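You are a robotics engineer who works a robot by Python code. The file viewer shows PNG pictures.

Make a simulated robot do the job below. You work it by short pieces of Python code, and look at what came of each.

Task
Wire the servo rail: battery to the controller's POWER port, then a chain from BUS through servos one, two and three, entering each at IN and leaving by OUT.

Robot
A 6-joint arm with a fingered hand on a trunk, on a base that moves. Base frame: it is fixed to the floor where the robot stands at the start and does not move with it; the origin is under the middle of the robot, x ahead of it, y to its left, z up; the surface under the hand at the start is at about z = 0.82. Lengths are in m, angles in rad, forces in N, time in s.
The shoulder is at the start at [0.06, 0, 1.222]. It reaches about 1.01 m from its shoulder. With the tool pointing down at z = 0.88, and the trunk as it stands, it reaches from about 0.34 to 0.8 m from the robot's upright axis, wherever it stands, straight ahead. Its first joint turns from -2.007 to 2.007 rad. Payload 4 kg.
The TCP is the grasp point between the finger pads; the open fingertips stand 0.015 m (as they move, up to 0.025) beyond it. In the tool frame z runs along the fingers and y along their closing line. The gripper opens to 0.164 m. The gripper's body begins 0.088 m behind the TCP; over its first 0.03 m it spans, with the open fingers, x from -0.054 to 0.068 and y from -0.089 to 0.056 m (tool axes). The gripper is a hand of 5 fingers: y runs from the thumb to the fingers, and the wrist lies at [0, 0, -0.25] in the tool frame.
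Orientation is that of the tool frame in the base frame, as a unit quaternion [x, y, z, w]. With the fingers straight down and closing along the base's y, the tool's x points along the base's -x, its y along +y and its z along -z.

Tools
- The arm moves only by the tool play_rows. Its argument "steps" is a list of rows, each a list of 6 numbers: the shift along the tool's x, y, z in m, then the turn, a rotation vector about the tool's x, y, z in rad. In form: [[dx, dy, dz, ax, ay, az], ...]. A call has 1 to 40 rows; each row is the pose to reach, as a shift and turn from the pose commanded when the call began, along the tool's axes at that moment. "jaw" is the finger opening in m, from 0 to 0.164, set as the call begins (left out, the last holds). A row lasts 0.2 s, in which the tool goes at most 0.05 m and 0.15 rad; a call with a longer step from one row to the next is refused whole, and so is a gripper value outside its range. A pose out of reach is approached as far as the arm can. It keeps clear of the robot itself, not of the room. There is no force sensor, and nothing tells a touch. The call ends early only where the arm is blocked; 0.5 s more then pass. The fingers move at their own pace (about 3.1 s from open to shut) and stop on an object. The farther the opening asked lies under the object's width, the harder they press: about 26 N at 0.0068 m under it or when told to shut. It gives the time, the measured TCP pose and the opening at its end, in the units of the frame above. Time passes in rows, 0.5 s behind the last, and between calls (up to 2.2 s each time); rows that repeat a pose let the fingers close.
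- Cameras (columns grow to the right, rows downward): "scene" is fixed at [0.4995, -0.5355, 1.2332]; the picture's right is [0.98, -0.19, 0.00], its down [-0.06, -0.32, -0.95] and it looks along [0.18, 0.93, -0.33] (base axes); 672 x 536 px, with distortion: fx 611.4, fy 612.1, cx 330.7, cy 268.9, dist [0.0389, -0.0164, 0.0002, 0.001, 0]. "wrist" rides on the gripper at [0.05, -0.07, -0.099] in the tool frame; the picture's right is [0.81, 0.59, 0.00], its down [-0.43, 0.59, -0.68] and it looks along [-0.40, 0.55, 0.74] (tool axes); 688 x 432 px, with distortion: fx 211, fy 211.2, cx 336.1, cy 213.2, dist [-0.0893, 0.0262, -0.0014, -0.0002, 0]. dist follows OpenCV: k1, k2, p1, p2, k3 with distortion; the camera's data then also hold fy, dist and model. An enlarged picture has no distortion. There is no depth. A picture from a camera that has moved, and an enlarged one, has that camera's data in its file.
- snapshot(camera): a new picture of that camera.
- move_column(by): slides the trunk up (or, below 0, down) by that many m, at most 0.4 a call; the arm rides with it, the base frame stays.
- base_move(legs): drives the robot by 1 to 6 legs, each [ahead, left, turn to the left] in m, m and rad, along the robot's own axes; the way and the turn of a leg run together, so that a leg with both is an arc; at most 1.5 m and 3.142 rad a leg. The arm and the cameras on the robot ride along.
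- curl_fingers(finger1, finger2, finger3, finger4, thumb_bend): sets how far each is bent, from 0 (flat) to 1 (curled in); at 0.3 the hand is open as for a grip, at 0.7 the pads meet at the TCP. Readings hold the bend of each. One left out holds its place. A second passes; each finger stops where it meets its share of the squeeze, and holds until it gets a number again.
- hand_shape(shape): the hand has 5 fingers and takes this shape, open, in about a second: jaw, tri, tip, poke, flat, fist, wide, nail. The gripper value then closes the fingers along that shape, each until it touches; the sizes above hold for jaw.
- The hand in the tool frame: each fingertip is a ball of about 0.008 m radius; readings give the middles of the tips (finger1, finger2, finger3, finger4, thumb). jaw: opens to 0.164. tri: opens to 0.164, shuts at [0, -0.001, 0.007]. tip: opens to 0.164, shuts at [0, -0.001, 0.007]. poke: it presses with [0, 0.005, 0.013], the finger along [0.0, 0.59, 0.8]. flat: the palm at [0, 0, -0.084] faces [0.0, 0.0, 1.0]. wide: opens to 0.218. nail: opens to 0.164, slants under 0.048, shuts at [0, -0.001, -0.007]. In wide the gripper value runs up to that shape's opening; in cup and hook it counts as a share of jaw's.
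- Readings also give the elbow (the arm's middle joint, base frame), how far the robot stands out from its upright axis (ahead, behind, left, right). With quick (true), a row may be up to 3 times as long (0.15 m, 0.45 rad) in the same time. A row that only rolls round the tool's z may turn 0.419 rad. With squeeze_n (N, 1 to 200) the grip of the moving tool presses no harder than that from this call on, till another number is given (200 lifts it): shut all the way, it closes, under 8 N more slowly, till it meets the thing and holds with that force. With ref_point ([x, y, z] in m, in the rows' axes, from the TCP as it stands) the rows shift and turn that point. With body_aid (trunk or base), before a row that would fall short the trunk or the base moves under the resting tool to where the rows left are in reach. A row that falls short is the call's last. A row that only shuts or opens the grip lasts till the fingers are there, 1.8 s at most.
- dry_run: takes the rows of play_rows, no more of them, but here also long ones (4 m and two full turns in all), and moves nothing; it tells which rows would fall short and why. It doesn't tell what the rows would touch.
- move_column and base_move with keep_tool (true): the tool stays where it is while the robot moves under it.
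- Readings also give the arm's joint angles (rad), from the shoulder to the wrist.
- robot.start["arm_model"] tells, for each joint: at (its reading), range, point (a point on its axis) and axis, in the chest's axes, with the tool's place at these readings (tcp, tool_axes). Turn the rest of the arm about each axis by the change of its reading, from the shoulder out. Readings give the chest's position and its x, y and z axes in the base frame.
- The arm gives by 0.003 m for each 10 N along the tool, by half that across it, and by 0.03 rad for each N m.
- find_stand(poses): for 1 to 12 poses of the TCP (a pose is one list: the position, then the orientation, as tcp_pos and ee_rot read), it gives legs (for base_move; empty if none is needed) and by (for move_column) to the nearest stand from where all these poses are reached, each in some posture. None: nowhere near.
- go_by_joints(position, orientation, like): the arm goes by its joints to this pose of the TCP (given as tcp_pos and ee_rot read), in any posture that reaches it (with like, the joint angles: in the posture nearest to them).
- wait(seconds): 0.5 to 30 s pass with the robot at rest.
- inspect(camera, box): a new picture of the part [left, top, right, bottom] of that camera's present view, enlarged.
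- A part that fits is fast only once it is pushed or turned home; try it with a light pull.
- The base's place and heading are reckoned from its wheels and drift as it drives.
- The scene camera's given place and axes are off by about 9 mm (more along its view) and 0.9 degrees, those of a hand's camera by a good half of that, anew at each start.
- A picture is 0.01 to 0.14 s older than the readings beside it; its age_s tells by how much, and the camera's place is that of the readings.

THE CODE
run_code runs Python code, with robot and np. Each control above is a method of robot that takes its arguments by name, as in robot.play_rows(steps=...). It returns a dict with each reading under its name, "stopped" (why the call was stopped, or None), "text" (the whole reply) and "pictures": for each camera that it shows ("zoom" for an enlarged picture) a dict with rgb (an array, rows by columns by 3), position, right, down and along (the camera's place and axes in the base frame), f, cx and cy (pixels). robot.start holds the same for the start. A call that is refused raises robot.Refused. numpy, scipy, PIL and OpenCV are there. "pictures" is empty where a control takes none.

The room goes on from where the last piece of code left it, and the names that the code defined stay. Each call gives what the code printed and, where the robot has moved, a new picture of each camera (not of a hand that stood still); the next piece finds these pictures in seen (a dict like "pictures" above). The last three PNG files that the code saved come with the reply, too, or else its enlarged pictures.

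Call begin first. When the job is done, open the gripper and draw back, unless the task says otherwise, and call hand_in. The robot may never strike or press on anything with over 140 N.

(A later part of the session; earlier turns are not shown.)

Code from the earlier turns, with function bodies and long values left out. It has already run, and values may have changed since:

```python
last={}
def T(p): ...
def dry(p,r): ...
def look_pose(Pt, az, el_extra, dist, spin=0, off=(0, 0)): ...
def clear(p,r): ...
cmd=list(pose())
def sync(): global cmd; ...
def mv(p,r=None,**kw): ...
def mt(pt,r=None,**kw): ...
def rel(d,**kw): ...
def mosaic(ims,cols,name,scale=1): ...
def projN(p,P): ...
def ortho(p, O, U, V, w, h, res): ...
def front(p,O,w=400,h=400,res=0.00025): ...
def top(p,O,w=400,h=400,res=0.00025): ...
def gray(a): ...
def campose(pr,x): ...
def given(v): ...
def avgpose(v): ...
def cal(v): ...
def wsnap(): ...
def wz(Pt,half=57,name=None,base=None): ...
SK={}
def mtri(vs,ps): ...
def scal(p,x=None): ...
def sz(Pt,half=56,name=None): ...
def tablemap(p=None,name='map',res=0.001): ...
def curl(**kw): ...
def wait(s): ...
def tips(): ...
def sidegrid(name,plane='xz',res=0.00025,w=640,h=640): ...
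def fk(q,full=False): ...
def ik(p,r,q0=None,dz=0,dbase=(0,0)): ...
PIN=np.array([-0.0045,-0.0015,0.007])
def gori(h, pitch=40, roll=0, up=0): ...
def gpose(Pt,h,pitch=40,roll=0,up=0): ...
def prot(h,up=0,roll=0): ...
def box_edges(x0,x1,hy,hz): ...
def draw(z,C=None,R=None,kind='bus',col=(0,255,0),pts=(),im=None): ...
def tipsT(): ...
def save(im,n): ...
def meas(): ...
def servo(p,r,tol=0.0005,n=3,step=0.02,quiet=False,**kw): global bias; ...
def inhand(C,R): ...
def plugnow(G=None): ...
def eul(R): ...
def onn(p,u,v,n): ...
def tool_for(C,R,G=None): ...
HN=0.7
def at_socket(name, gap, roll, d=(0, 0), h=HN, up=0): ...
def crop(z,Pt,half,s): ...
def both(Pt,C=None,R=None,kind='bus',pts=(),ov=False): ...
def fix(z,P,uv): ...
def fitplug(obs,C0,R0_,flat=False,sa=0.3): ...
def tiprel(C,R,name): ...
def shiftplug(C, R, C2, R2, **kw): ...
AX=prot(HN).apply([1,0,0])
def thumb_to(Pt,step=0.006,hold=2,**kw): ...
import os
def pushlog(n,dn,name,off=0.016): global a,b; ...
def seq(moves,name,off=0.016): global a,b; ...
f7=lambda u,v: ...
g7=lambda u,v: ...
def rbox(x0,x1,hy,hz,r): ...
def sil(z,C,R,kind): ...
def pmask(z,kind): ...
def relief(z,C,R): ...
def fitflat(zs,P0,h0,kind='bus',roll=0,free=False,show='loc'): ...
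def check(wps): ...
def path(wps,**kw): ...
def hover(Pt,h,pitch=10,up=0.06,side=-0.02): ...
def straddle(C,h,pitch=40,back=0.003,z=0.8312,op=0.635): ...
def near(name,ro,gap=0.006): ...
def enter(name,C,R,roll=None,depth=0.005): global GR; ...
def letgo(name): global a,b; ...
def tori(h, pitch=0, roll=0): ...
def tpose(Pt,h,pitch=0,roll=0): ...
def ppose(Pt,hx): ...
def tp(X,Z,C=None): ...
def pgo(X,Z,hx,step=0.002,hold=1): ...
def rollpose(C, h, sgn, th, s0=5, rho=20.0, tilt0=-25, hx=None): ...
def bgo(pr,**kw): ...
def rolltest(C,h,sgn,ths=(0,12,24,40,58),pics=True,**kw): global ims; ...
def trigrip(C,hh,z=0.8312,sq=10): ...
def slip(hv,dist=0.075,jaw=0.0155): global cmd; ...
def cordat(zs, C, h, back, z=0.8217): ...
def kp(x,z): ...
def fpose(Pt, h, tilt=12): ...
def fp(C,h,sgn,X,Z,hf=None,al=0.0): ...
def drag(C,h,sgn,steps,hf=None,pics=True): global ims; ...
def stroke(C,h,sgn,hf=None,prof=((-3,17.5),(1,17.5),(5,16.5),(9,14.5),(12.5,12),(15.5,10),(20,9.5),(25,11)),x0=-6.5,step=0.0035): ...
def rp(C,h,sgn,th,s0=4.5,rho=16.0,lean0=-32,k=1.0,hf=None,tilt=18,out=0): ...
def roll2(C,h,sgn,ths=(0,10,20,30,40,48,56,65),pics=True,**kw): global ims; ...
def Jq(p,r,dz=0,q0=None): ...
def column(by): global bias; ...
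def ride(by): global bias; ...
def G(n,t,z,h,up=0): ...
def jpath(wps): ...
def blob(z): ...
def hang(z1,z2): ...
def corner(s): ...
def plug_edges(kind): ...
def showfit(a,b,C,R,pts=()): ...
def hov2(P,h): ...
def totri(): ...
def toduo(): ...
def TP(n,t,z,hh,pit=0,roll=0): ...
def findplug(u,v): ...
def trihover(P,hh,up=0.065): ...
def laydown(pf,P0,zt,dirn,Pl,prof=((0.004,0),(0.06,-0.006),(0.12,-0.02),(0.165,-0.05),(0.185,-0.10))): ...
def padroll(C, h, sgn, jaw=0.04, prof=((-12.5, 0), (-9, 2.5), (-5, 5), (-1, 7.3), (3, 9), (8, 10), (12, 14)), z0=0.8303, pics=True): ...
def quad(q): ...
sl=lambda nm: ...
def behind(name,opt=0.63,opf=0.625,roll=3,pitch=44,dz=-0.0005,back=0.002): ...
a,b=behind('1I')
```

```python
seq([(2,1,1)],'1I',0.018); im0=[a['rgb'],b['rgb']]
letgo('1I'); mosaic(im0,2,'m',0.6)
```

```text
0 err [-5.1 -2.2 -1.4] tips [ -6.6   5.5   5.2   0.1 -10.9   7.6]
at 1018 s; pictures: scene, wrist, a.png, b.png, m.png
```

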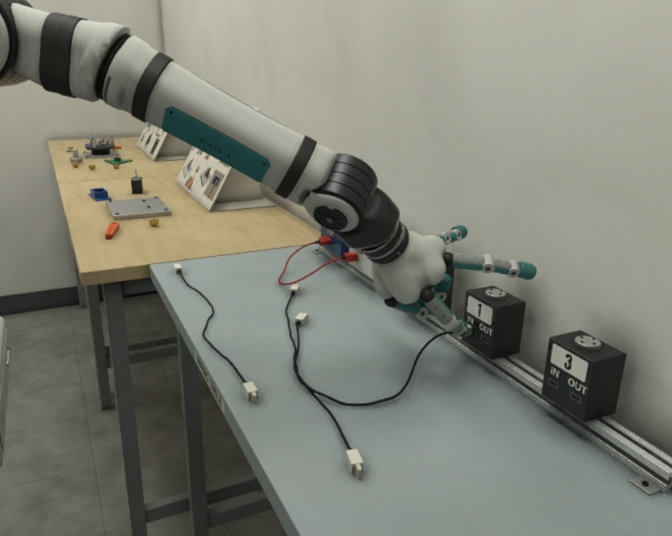

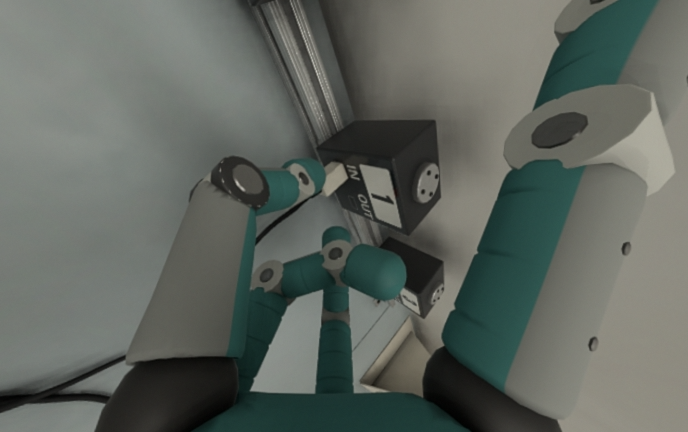

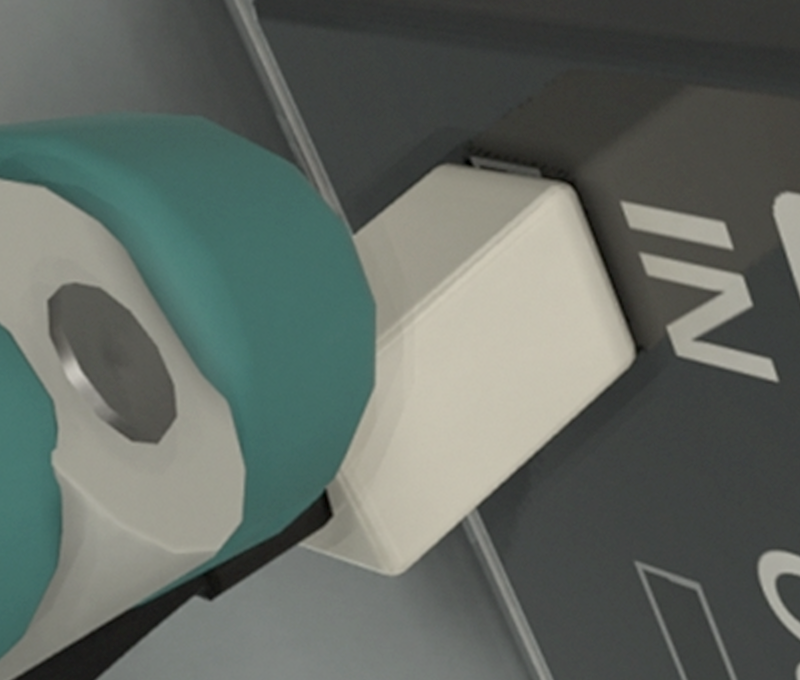

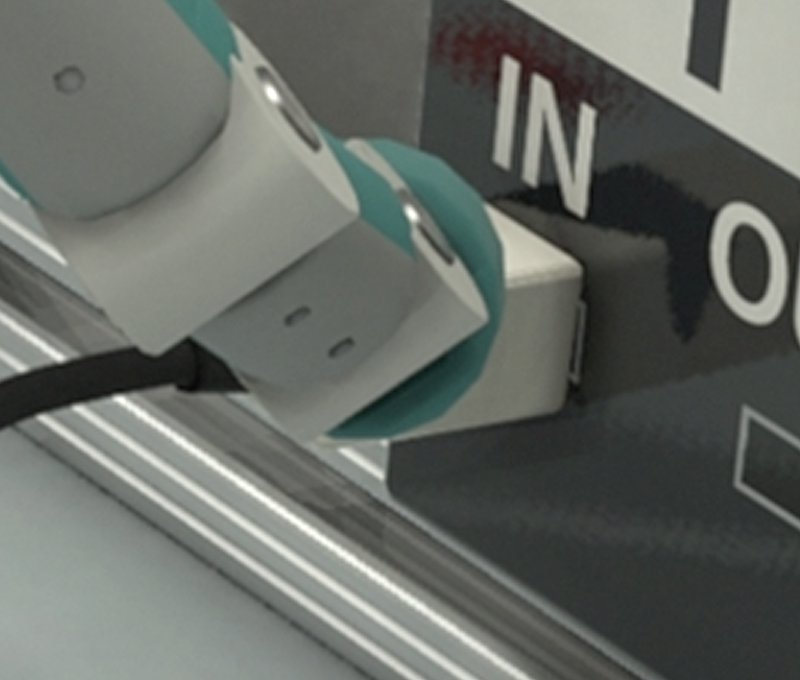

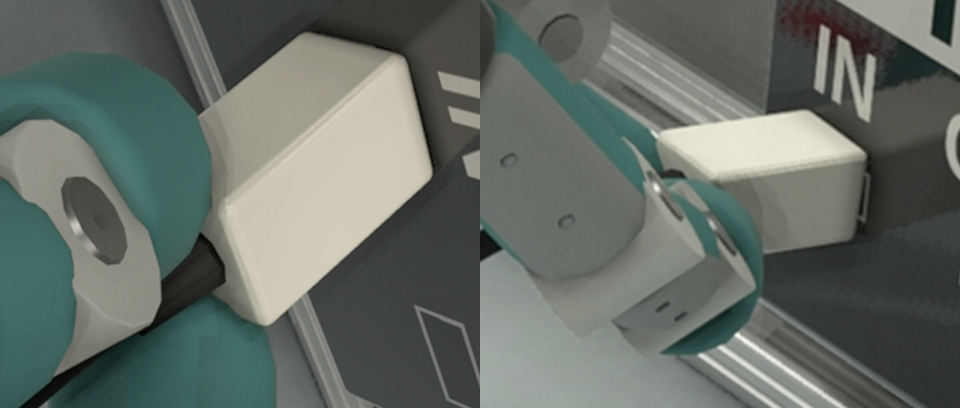

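```python
path([G(0.77,0.0,0.95,0,0),G(0.68,0.12,0.93,35,-2)],step=0.03,hold=0)
curl(finger3=0.65,thumb_bend=0.65)
Px=findplug(302,319)
jpath([hov2(Px,50),gpose(Px,48,42)])
mv(*hov2(Px,50),hold=2,astep=0.1)
Cx,Rx=fitflat([wz(Px,57),sz(Px)],Px,50,'bus',roll=90); hx=eul(Rx)[0]
```

```text
at [0.6796 0.1212 0.9381] err mm [ 0.   1.6 -0.3] deg [-0.08 -0.42 -0.01] w 0.1047
[0.6792 0.1464 0.8944] [ 0.36  0.15  1.99  0.81  0.93 -0.46] 0.0 minJ5 0.89
[0.6976 0.1994 0.8344] [ 0.26  0.24  2.08  1.05  0.75 -0.62] 0.0 minJ5 0.75
  at [0.6792 0.1474 0.8944] err mm [-0.1  1.  -0. ] deg [-0.12 -0.28 -0.08] w 0.1052
plug [0.6954 0.1988 0.826 ] h,up,roll [48.1 -0.  90. ] misfit 0.078
at 1023 s; pictures: scene, wrist, loc.png
```

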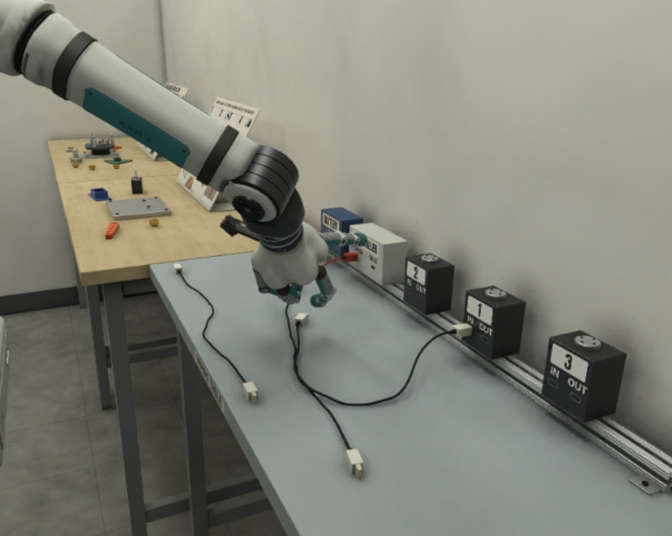

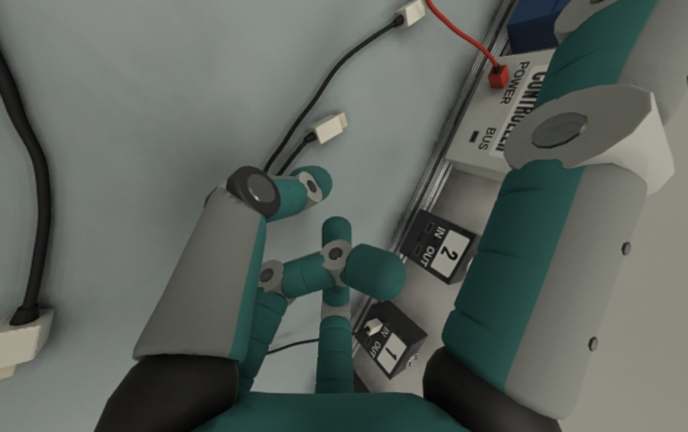

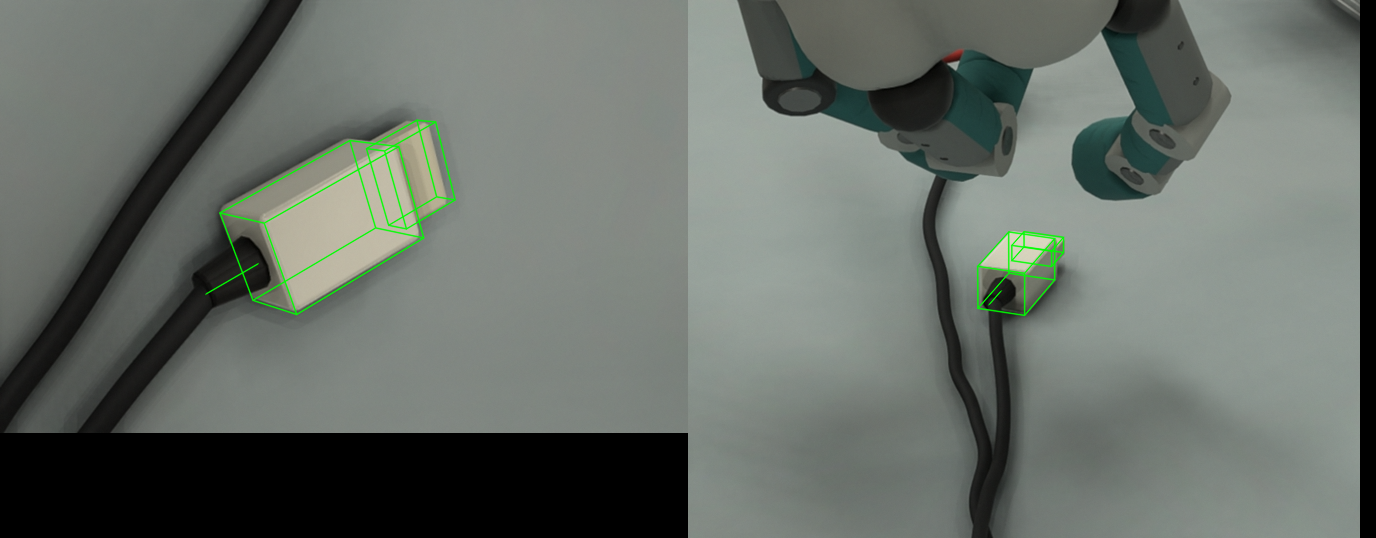

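```python
def pick(C,h,op=0.645,pitch=42,back=0.003,th=0.70,f3=0.76,z=0.8310):
    global a,b
    straddle(C,h,pitch,back=back,op=op,z=z)
    a0,b0=both(C)
    curl(thumb_bend=th,finger3=f3); tips()
    a1,b1=both(C)
    rel([0,0,0.03],step=0.006,hold=1,quiet=True)
    os.remove('a.png'); os.remove('b.png')
    mosaic([a0['rgb'],b0['rgb'],a1['rgb'],b1['rgb']],4,'m',0.42)
pick(Cx,hx,op=0.655)
mv(*G(0.76,0.25,0.89,0,2),step=0.015,astep=0.08,hold=2)
Pp=T(cmd[0]+cmd[1].apply(PIN)); a,b=both(Pp+[0.008,0,0]); tips()
```

```text
J [ 0.27  0.21  0.    2.1   1.06  0.74 -0.6 ]
[[0.6854 0.292  0.9181]
 [0.7861 0.1934 0.9108]]
  pinch at [0.6941 0.1966 0.8486] err mm [ 0.7  0.1 -0.4] deg [-0.26 -0.09 -0.2 ] its 2 bias [0.9 0.6 0.5]
  pinch at [0.6941 0.1972 0.8313] err mm [0.6 0.7 0.3] deg [ 0.21 -0.19 -0.26] its 2 bias [1.2 1.3 0.8]
bend [0.0, 0.0, 0.63, 1.0, 0.69] w 0.1078
[[117.9 -37.4 -15.4]
 [ 68.8  94.8 -10.8]
 [ -8.6  17.2   9.4]
 [ 20.7   5.1 -46.8]
 [ -0.3  -4.7   4.1]]
  at [0.7592 0.2491 0.8984] err mm [ 0.4 -0.9  0. ] deg [ 0.24 -0.22 -0.02] w 0.1078
bend [0.0, 0.0, 0.63, 1.0, 0.68] w 0.1078
[[117.9 -37.4 -15.4]
 [ 68.8  94.8 -10.8]
 [ -8.2  18.7   9. ]
 [ 20.7   5.1 -46.8]
 [  0.2  -3.9   3. ]]
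at 1034 s; pictures: scene, wrist, m.png, a.png, b.png
```

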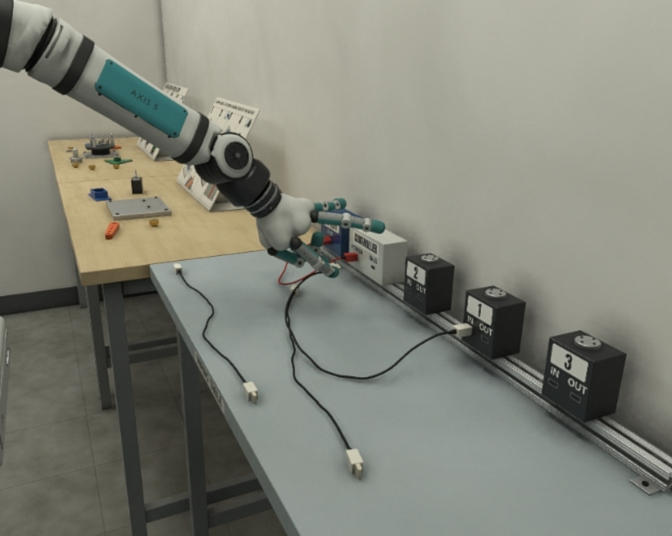

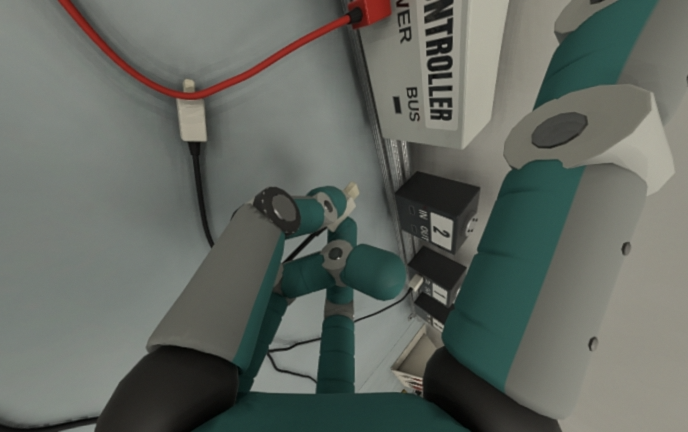

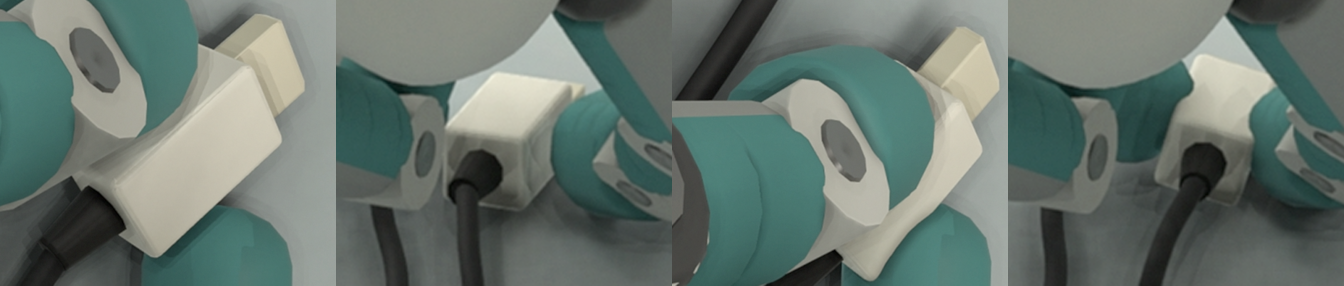

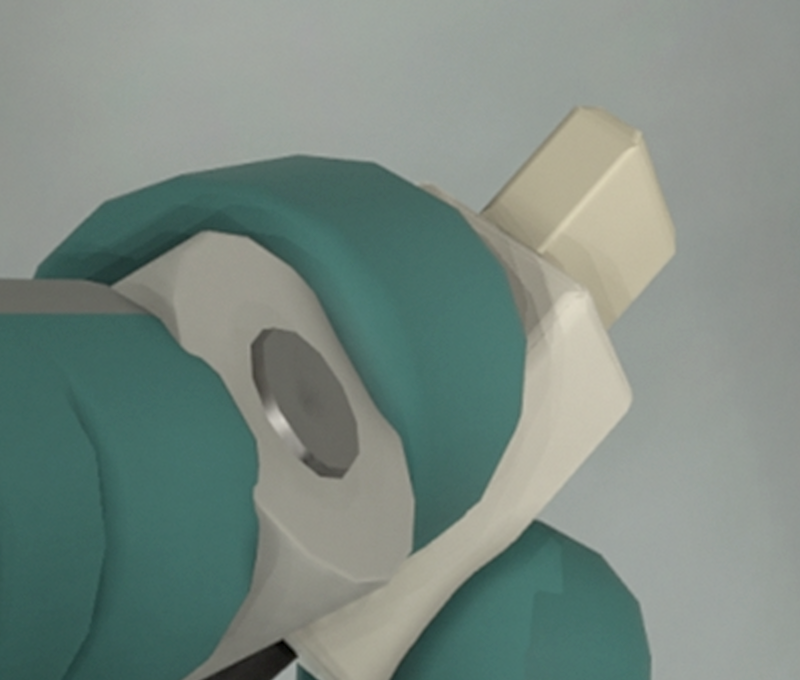

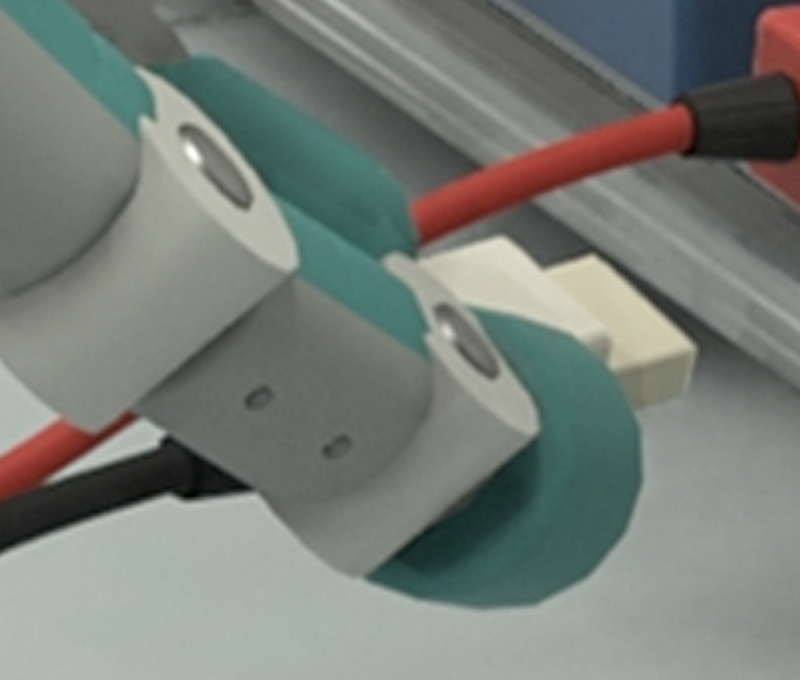

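```python
C,R=fitplug([(a,{'FTL':(580,293),'FTR':(630,398),'FBL':(428,185),'bTL':(637,140),'bTR':(673,245),'bBL':(582,110),'eTR':(545,510)}),(b,{'FTL':(503,238),'FTR':(605,340),'bTL':(595,257),'bTR':(692,348),'bBR':(688,390),'rel':(178,467)})],Pp,prot(8,0,18),sa=1)
showfit(a,b,C,R); GR=inhand(C,R)
p,r=tool_for(*at_socket('BUS',-0.005,0)); print(np.array([T(p+r.apply(x)) for x in last['fingertips']]),Jq(p,r,q0=last['joint angles']))
print(T(r.apply([0,0,1])),'cam',T(p+r.apply([0.05,-0.07,-0.099])))
```

```text
plug [0.7656 0.2425 0.8888] h,up,roll [14.5  1.8 17.3] rms mm 0.31
[[0.9256 0.3533 0.9342]
 [0.8907 0.2209 0.9682]
 [0.8434 0.2563 0.8753]
 [0.8305 0.298  0.9225]
 [0.8461 0.2809 0.873 ]] ([-0.33, 0.48, 1.66, -1.05, 0.7, 2.45], np.float64(0.0))
[ 0.6322 -0.3755 -0.6777] cam [0.8201 0.3923 0.9375]
at 1034 s; pictures: m.png
```

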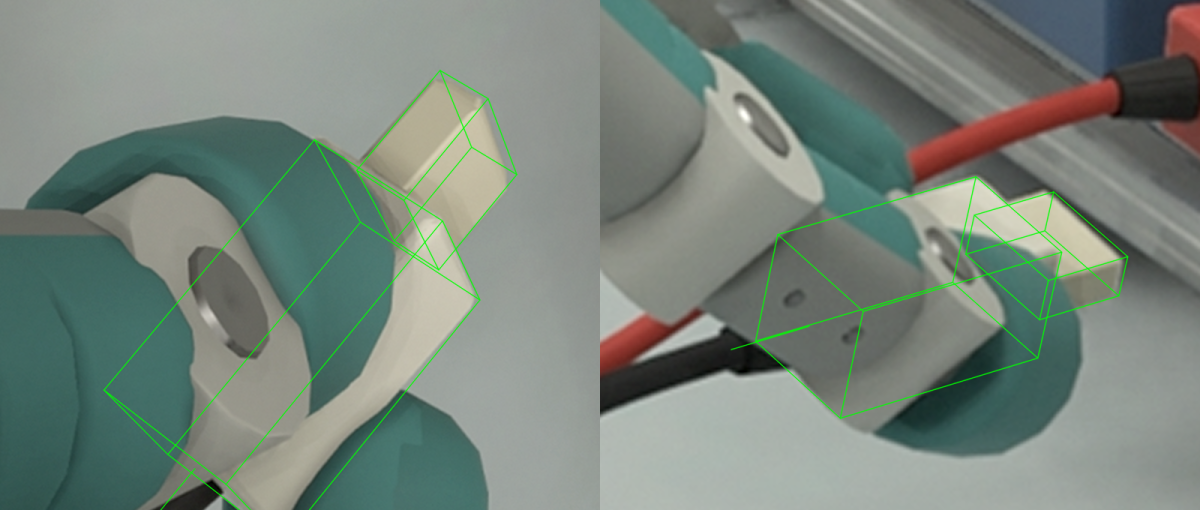

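```python
servo(*gpose(np.array([0.755,0.24,0.850]),0,42),step=0.008,n=2)
servo(*gpose(np.array([0.755,0.24,0.8318]),0,42),step=0.003,n=2)
Pq=np.array([0.76,0.236,0.827]); a0,b0=both(Pq)
curl(thumb_bend=0.665,finger3=0.66); tips()
a,b=both(Pq); mosaic([a0['rgb'],b0['rgb']],2,'m',0.6)
```

```text
pinch at [0.755  0.2409 0.8491] err mm [-0.   0.9 -0.9] deg [-0.27  0.16  0.04] its 2 bias [ 1.7 -0.1  1.5]
  pinch at [0.7551 0.2396 0.8305] err mm [ 0.1 -0.4 -1.3] deg [ 0.13  0.02 -0.04] its 2 bias [1.9 0.5 0.2]
bend [0.0, 0.0, 0.63, 1.0, 0.7] w 0.1083
[[117.9 -37.4 -15.4]
 [ 68.8  94.8 -10.8]
 [ -3.8  22.3   9.4]
 [ 20.7   5.1 -46.8]
 [  0.   -4.4   5. ]]
at 1041 s; pictures: scene, wrist, a.png, b.png, m.png
```

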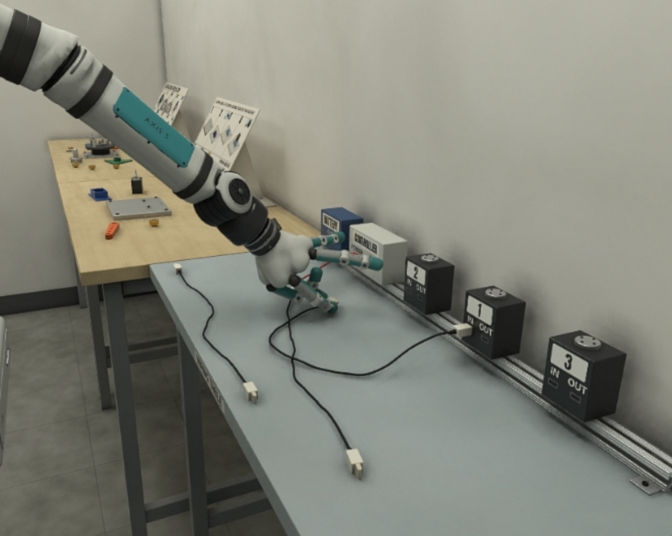

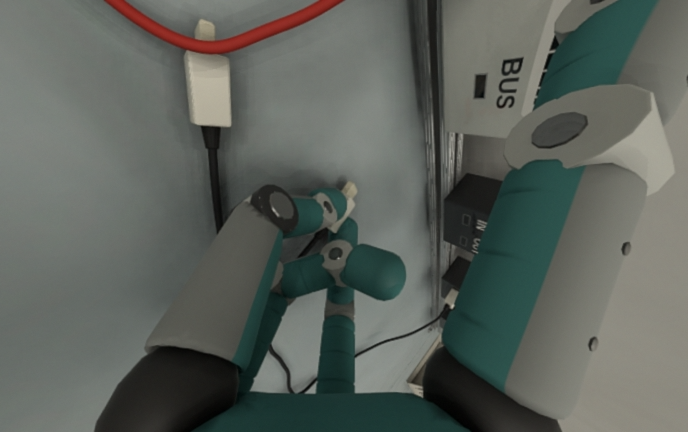

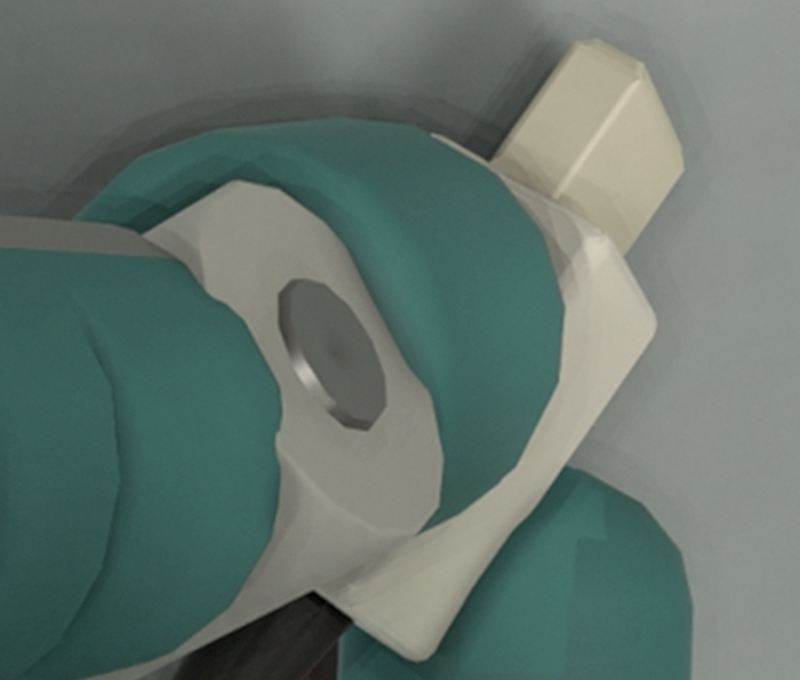

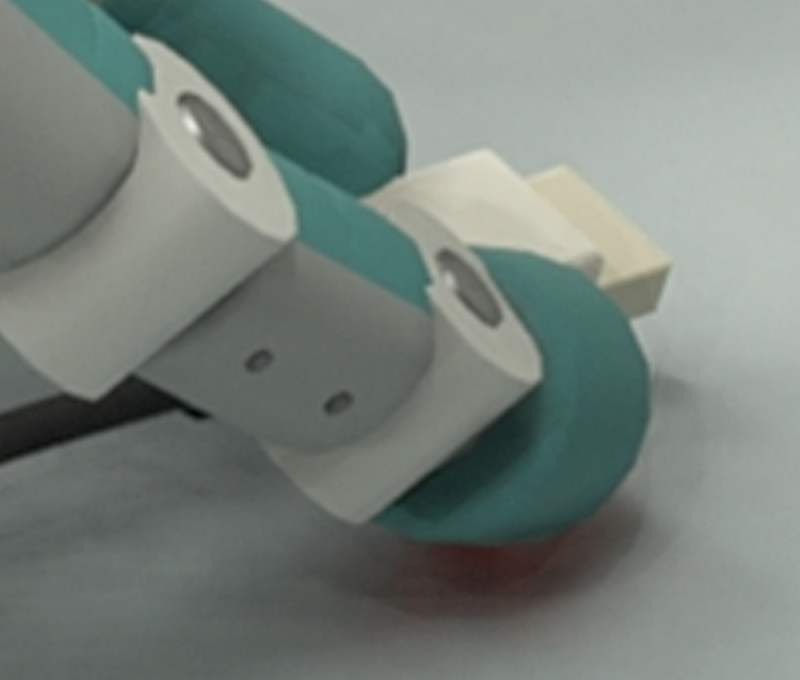

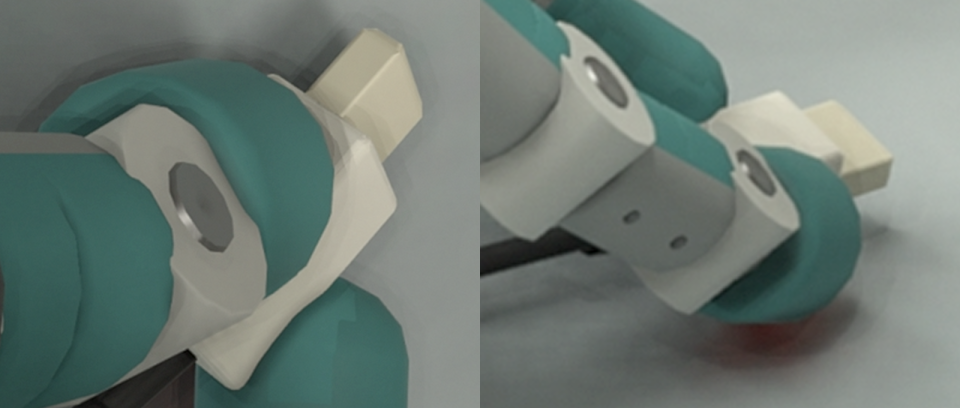

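```python
curl(thumb_bend=0.67); tips()
a,b=both(Pq)
```

```text
bend [0.0, 0.0, 0.64, 1.0, 0.67] w 0.1072
[[117.9 -37.4 -15.4]
 [ 68.8  94.8 -10.8]
 [-10.1  15.3   7.5]
 [ 20.7   5.1 -46.8]
 [  0.3  -5.9   3.7]]
at 1043 s; pictures: scene, wrist, a.png, b.png
```

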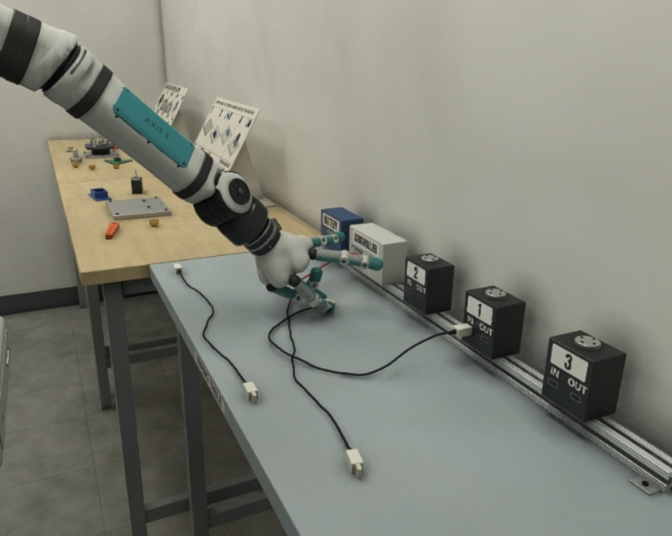

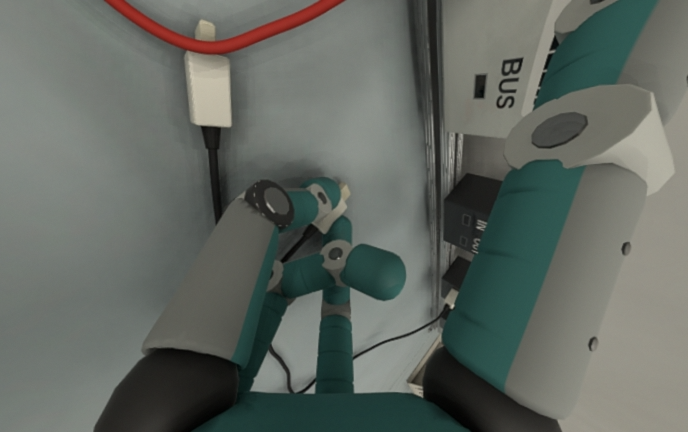

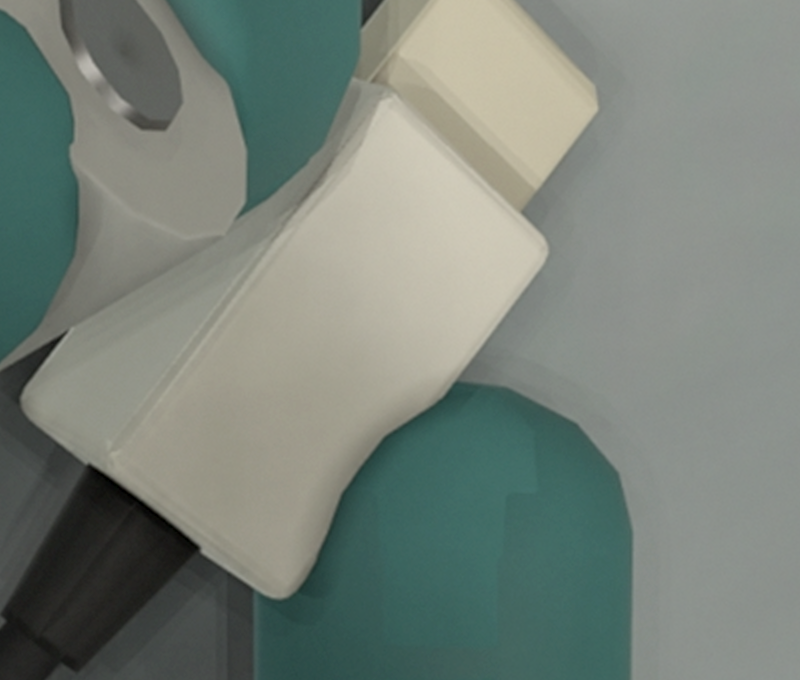

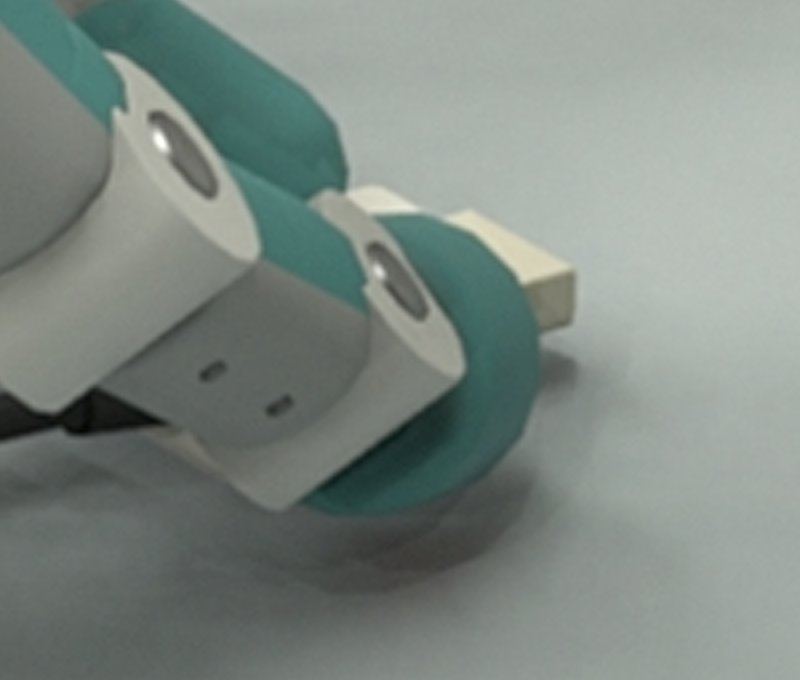

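```python
rel([0,0,0.02],step=0.005,hold=0,quiet=True)
mv(*gpose(np.array([0.775,0.26,0.88]),-8,42),step=0.01,hold=2); tips()
Pp=T(cmd[0]+cmd[1].apply(PIN)); a,b=both(Pp+[0.002,-0.003,0])
```

```text
at [0.7754 0.2588 0.8894] err mm [ 1.6 -1.4  1. ] deg [ 0.   -0.08 -0.09] w 0.106
bend [0.0, 0.0, 0.66, 1.0, 0.67] w 0.106
[[117.9 -37.4 -15.4]
 [ 68.8  94.8 -10.8]
 [ -9.5  12.3   6.4]
 [ 20.7   5.1 -46.8]
 [ -0.9 -13.8   6.3]]
at 1046 s; pictures: scene, wrist, a.png, b.png
```

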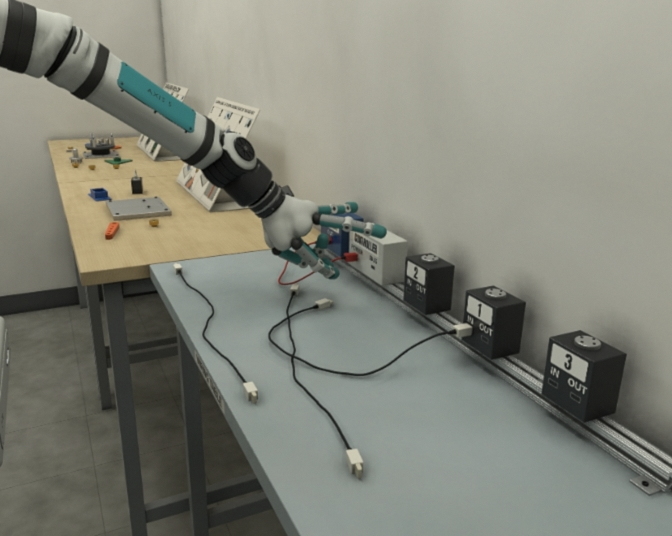

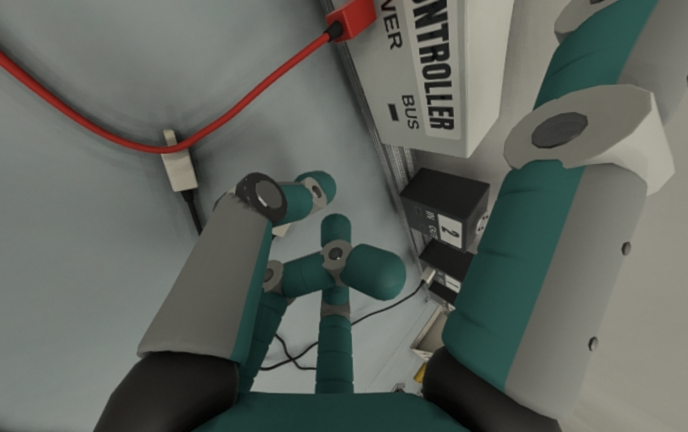

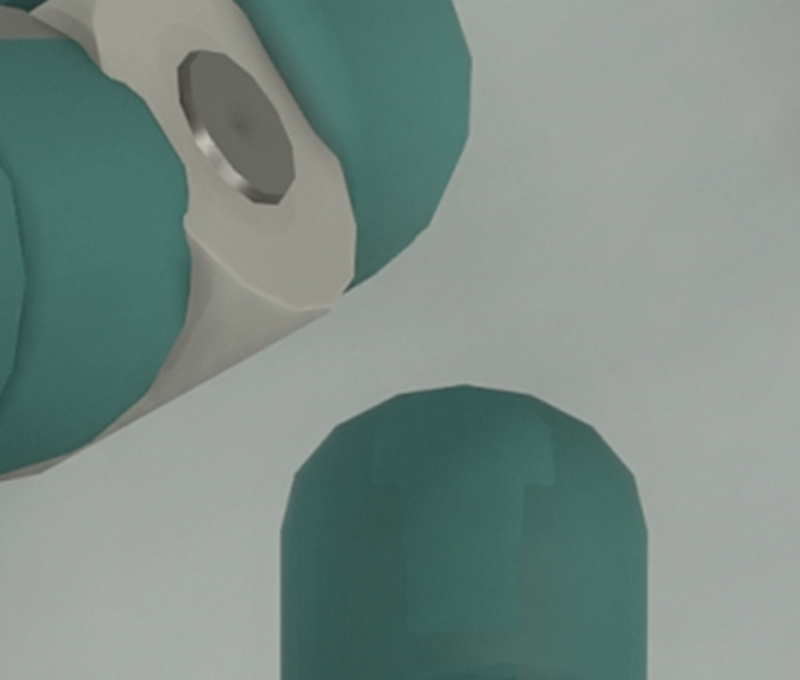

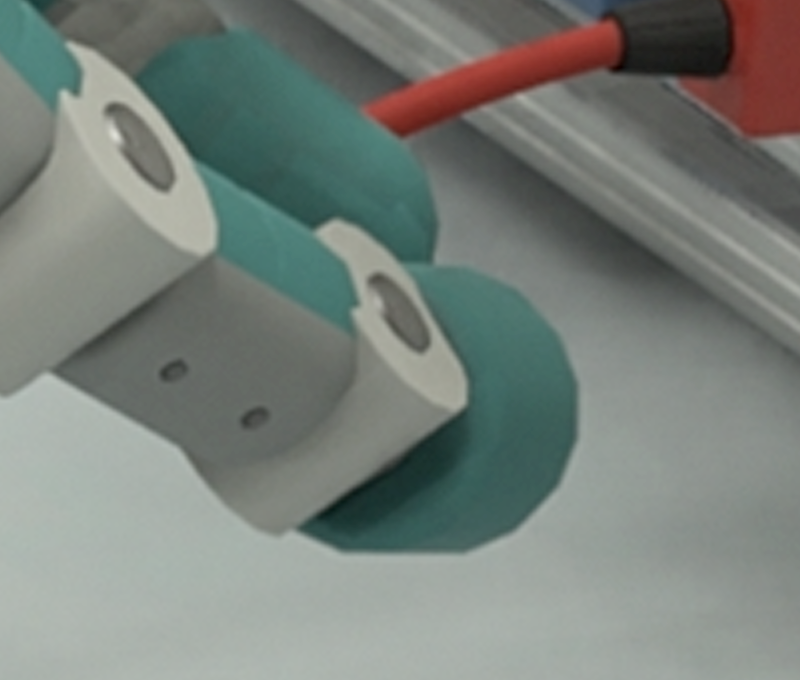

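```python
Px=findplug(323,303); print(Px)
mv(*hov2(Px,12),hold=2,astep=0.1)
Cx,Rx=fitflat([wz(Px,57),sz(Px)],Px,12,'bus',roll=90); hx=eul(Rx)[0]
```

```text
[0.7566 0.2478 0.826 ]
  at [0.7088 0.2168 0.8953] err mm [ 0.5 -0.3  0.9] deg [ 0.18 -0.48 -0.15] w 0.106
plug [0.7524 0.2423 0.826 ] h,up,roll [18.6 -0.  90. ] misfit 0.07
at 1047 s; pictures: scene, wrist, loc.png
```

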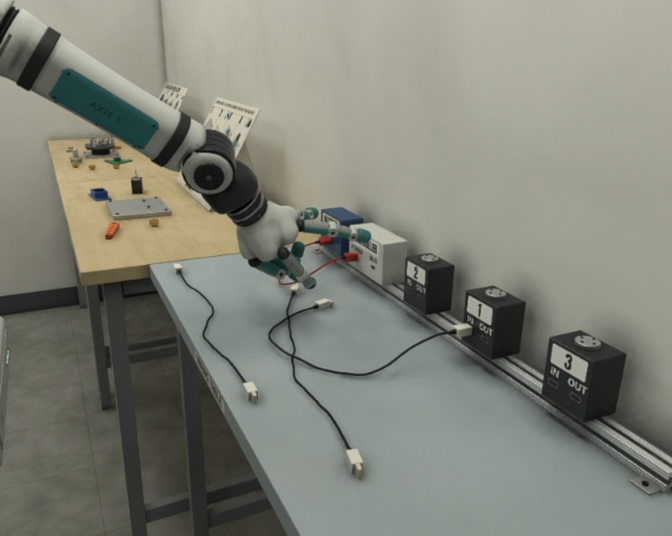

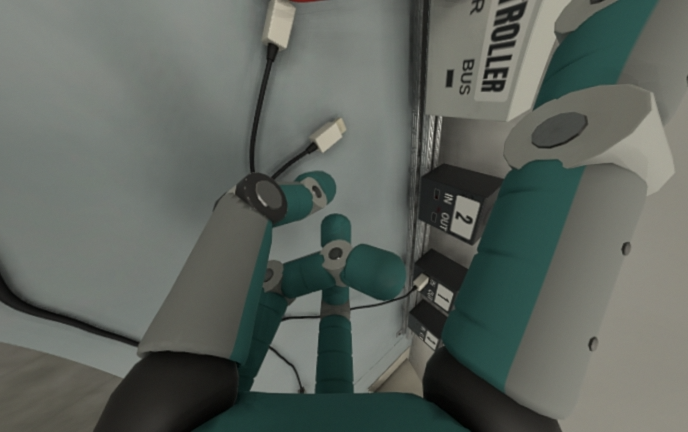

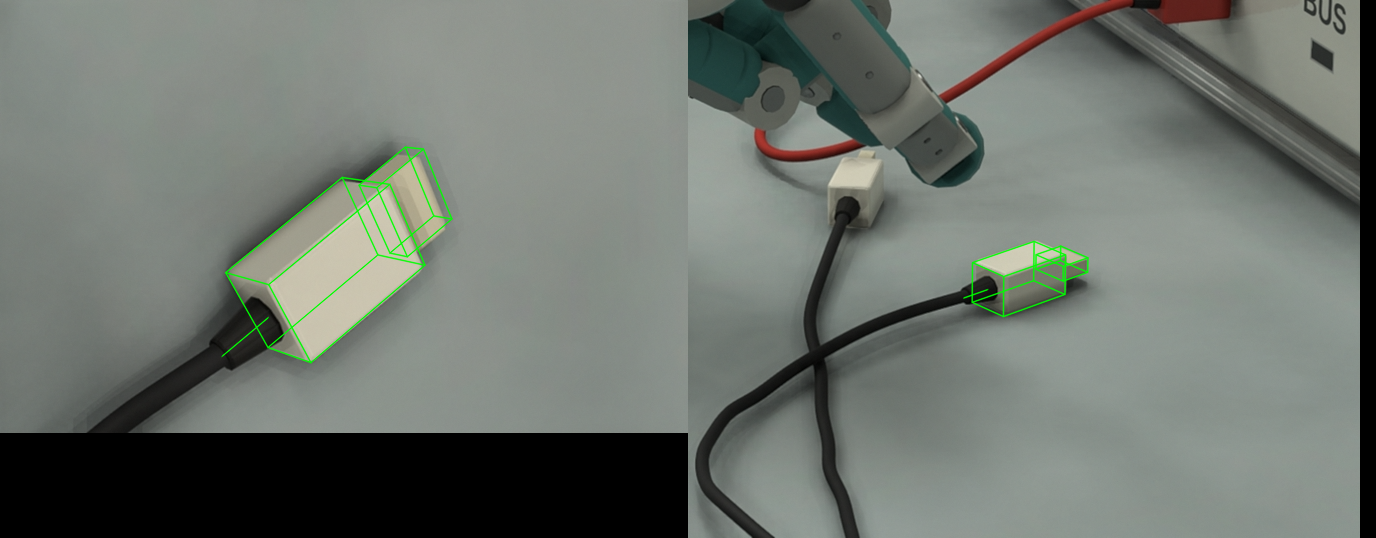

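```python
pick(Cx,hx,op=0.64,th=0.69,f3=0.76,z=0.8316)
mv(*G(0.775,0.26,0.885,0,2),step=0.012,astep=0.08,hold=2)
Pp=T(cmd[0]+cmd[1].apply(PIN)); a,b=both(Pp+[0.008,0,0]); tips()
```

```text
J [-0.    0.2   0.    2.12  1.04  0.22  0.02]
[[0.7897 0.3284 0.9187]
 [0.8287 0.193  0.9114]]
  pinch at [0.7494 0.2415 0.8491] err mm [-0.2  0.1 -0.5] deg [ 0.25 -0.12 -0.24] its 2 bias [ 2.1 -0.2  0.2]
  pinch at [0.7493 0.2406 0.8325] err mm [-0.3 -0.8  0.9] deg [ 0.21 -0.04  0.25] its 2 bias [ 1.1  0.8 -0.3]
bend [0.0, 0.0, 0.65, 1.0, 0.68] w 0.1073
[[117.9 -37.4 -15.4]
 [ 68.8  94.8 -10.8]
 [ -7.9  16.4   9. ]
 [ 20.7   5.1 -46.8]
 [ -0.5  -6.8   5.1]]
  at [0.7746 0.2595 0.895 ] err mm [ 0.7 -0.5  1.6] deg [ 0.09 -0.11  0.04] w 0.107
bend [0.0, 0.0, 0.73, 1.0, 0.69] w 0.107
[[117.9 -37.4 -15.4]
 [ 68.8  94.8 -10.8]
 [ -1.9   1.6   1.4]
 [ 20.7   5.1 -46.8]
 [  0.1 -10.8   7.1]]
at 1056 s; pictures: scene, wrist, m.png, a.png, b.png
```

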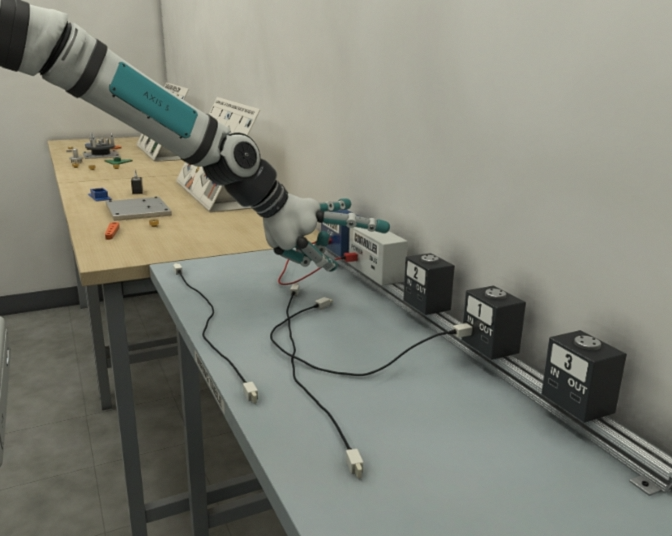

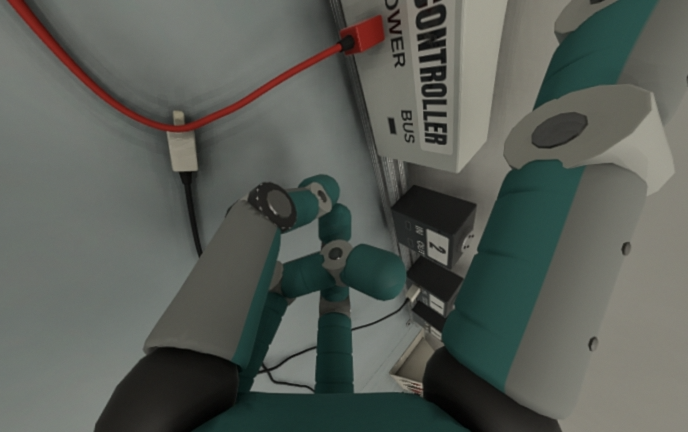

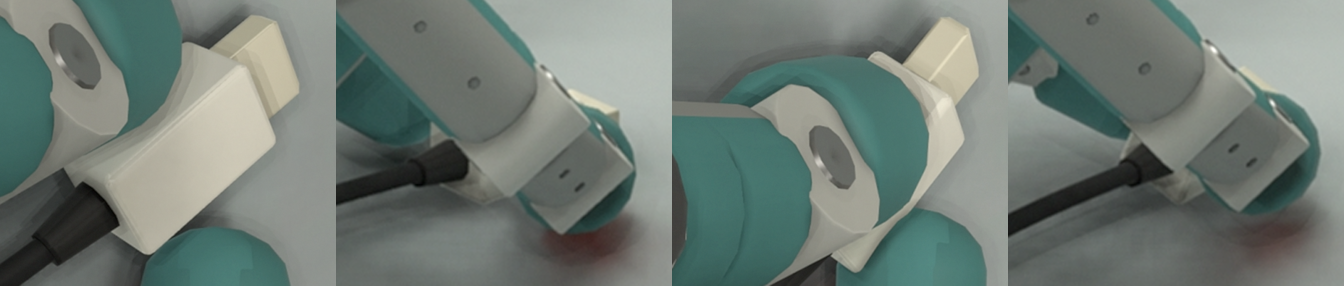

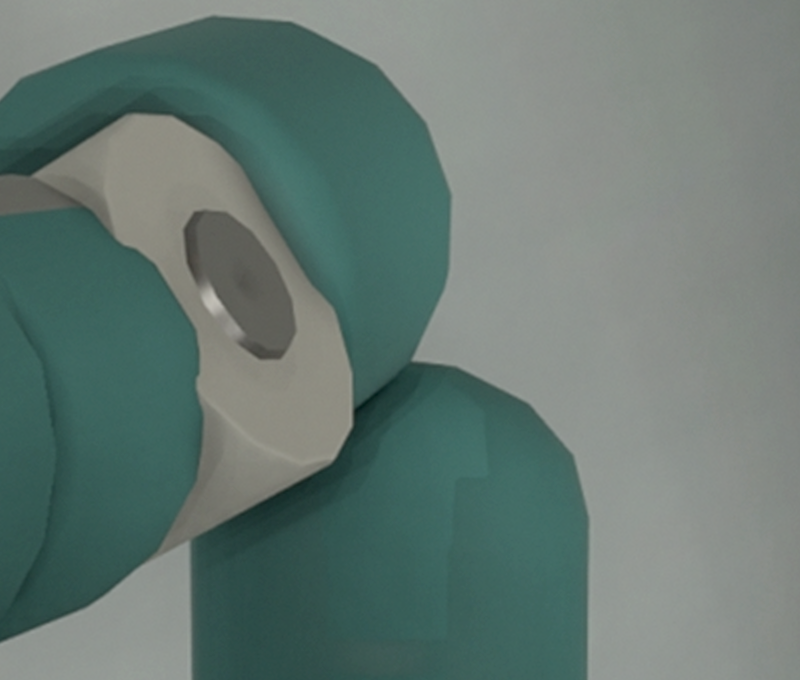

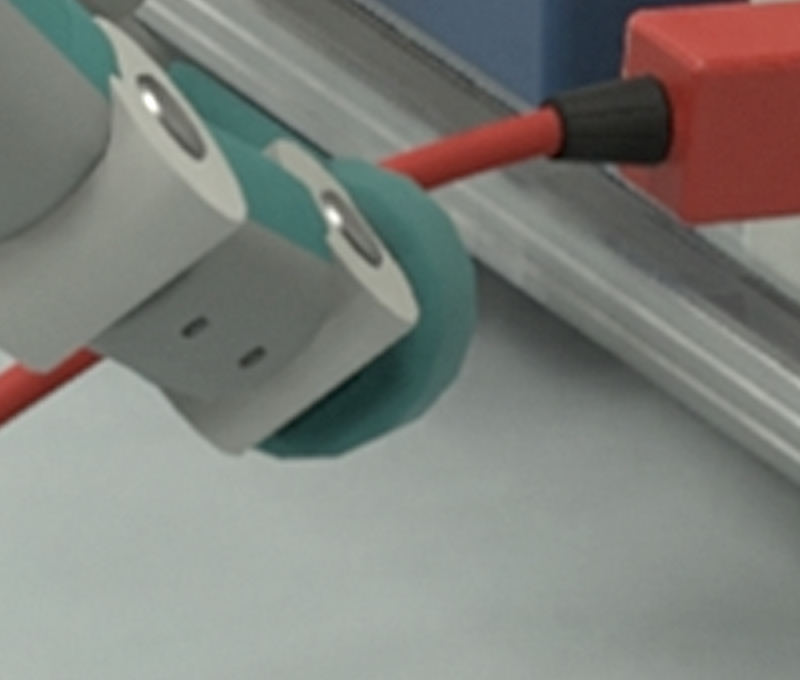

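```python
curl(thumb_bend=0.64,finger3=0.64); curl(thumb_bend=0.64,finger3=0.64)
Px=findplug(323,303)
mv(*hov2(Px,15),hold=2,astep=0.1,quiet=True)
Cx,Rx=fitflat([wz(Px,57),sz(Px)],Px,18,'bus',roll=90); hx=eul(Rx)[0]; tips()
```

```text
plug [0.7546 0.2465 0.826 ] h,up,roll [23.3 -0.  90. ] misfit 0.065
bend [0.0, 0.0, 0.64, 1.0, 0.64] w 0.1048
[[117.9 -37.4 -15.4]
 [ 68.8  94.8 -10.8]
 [-11.4  15.9   6.8]
 [ 20.7   5.1 -46.8]
 [  0.  -21.7   5.7]]
at 1059 s; pictures: scene, wrist, loc.png
```

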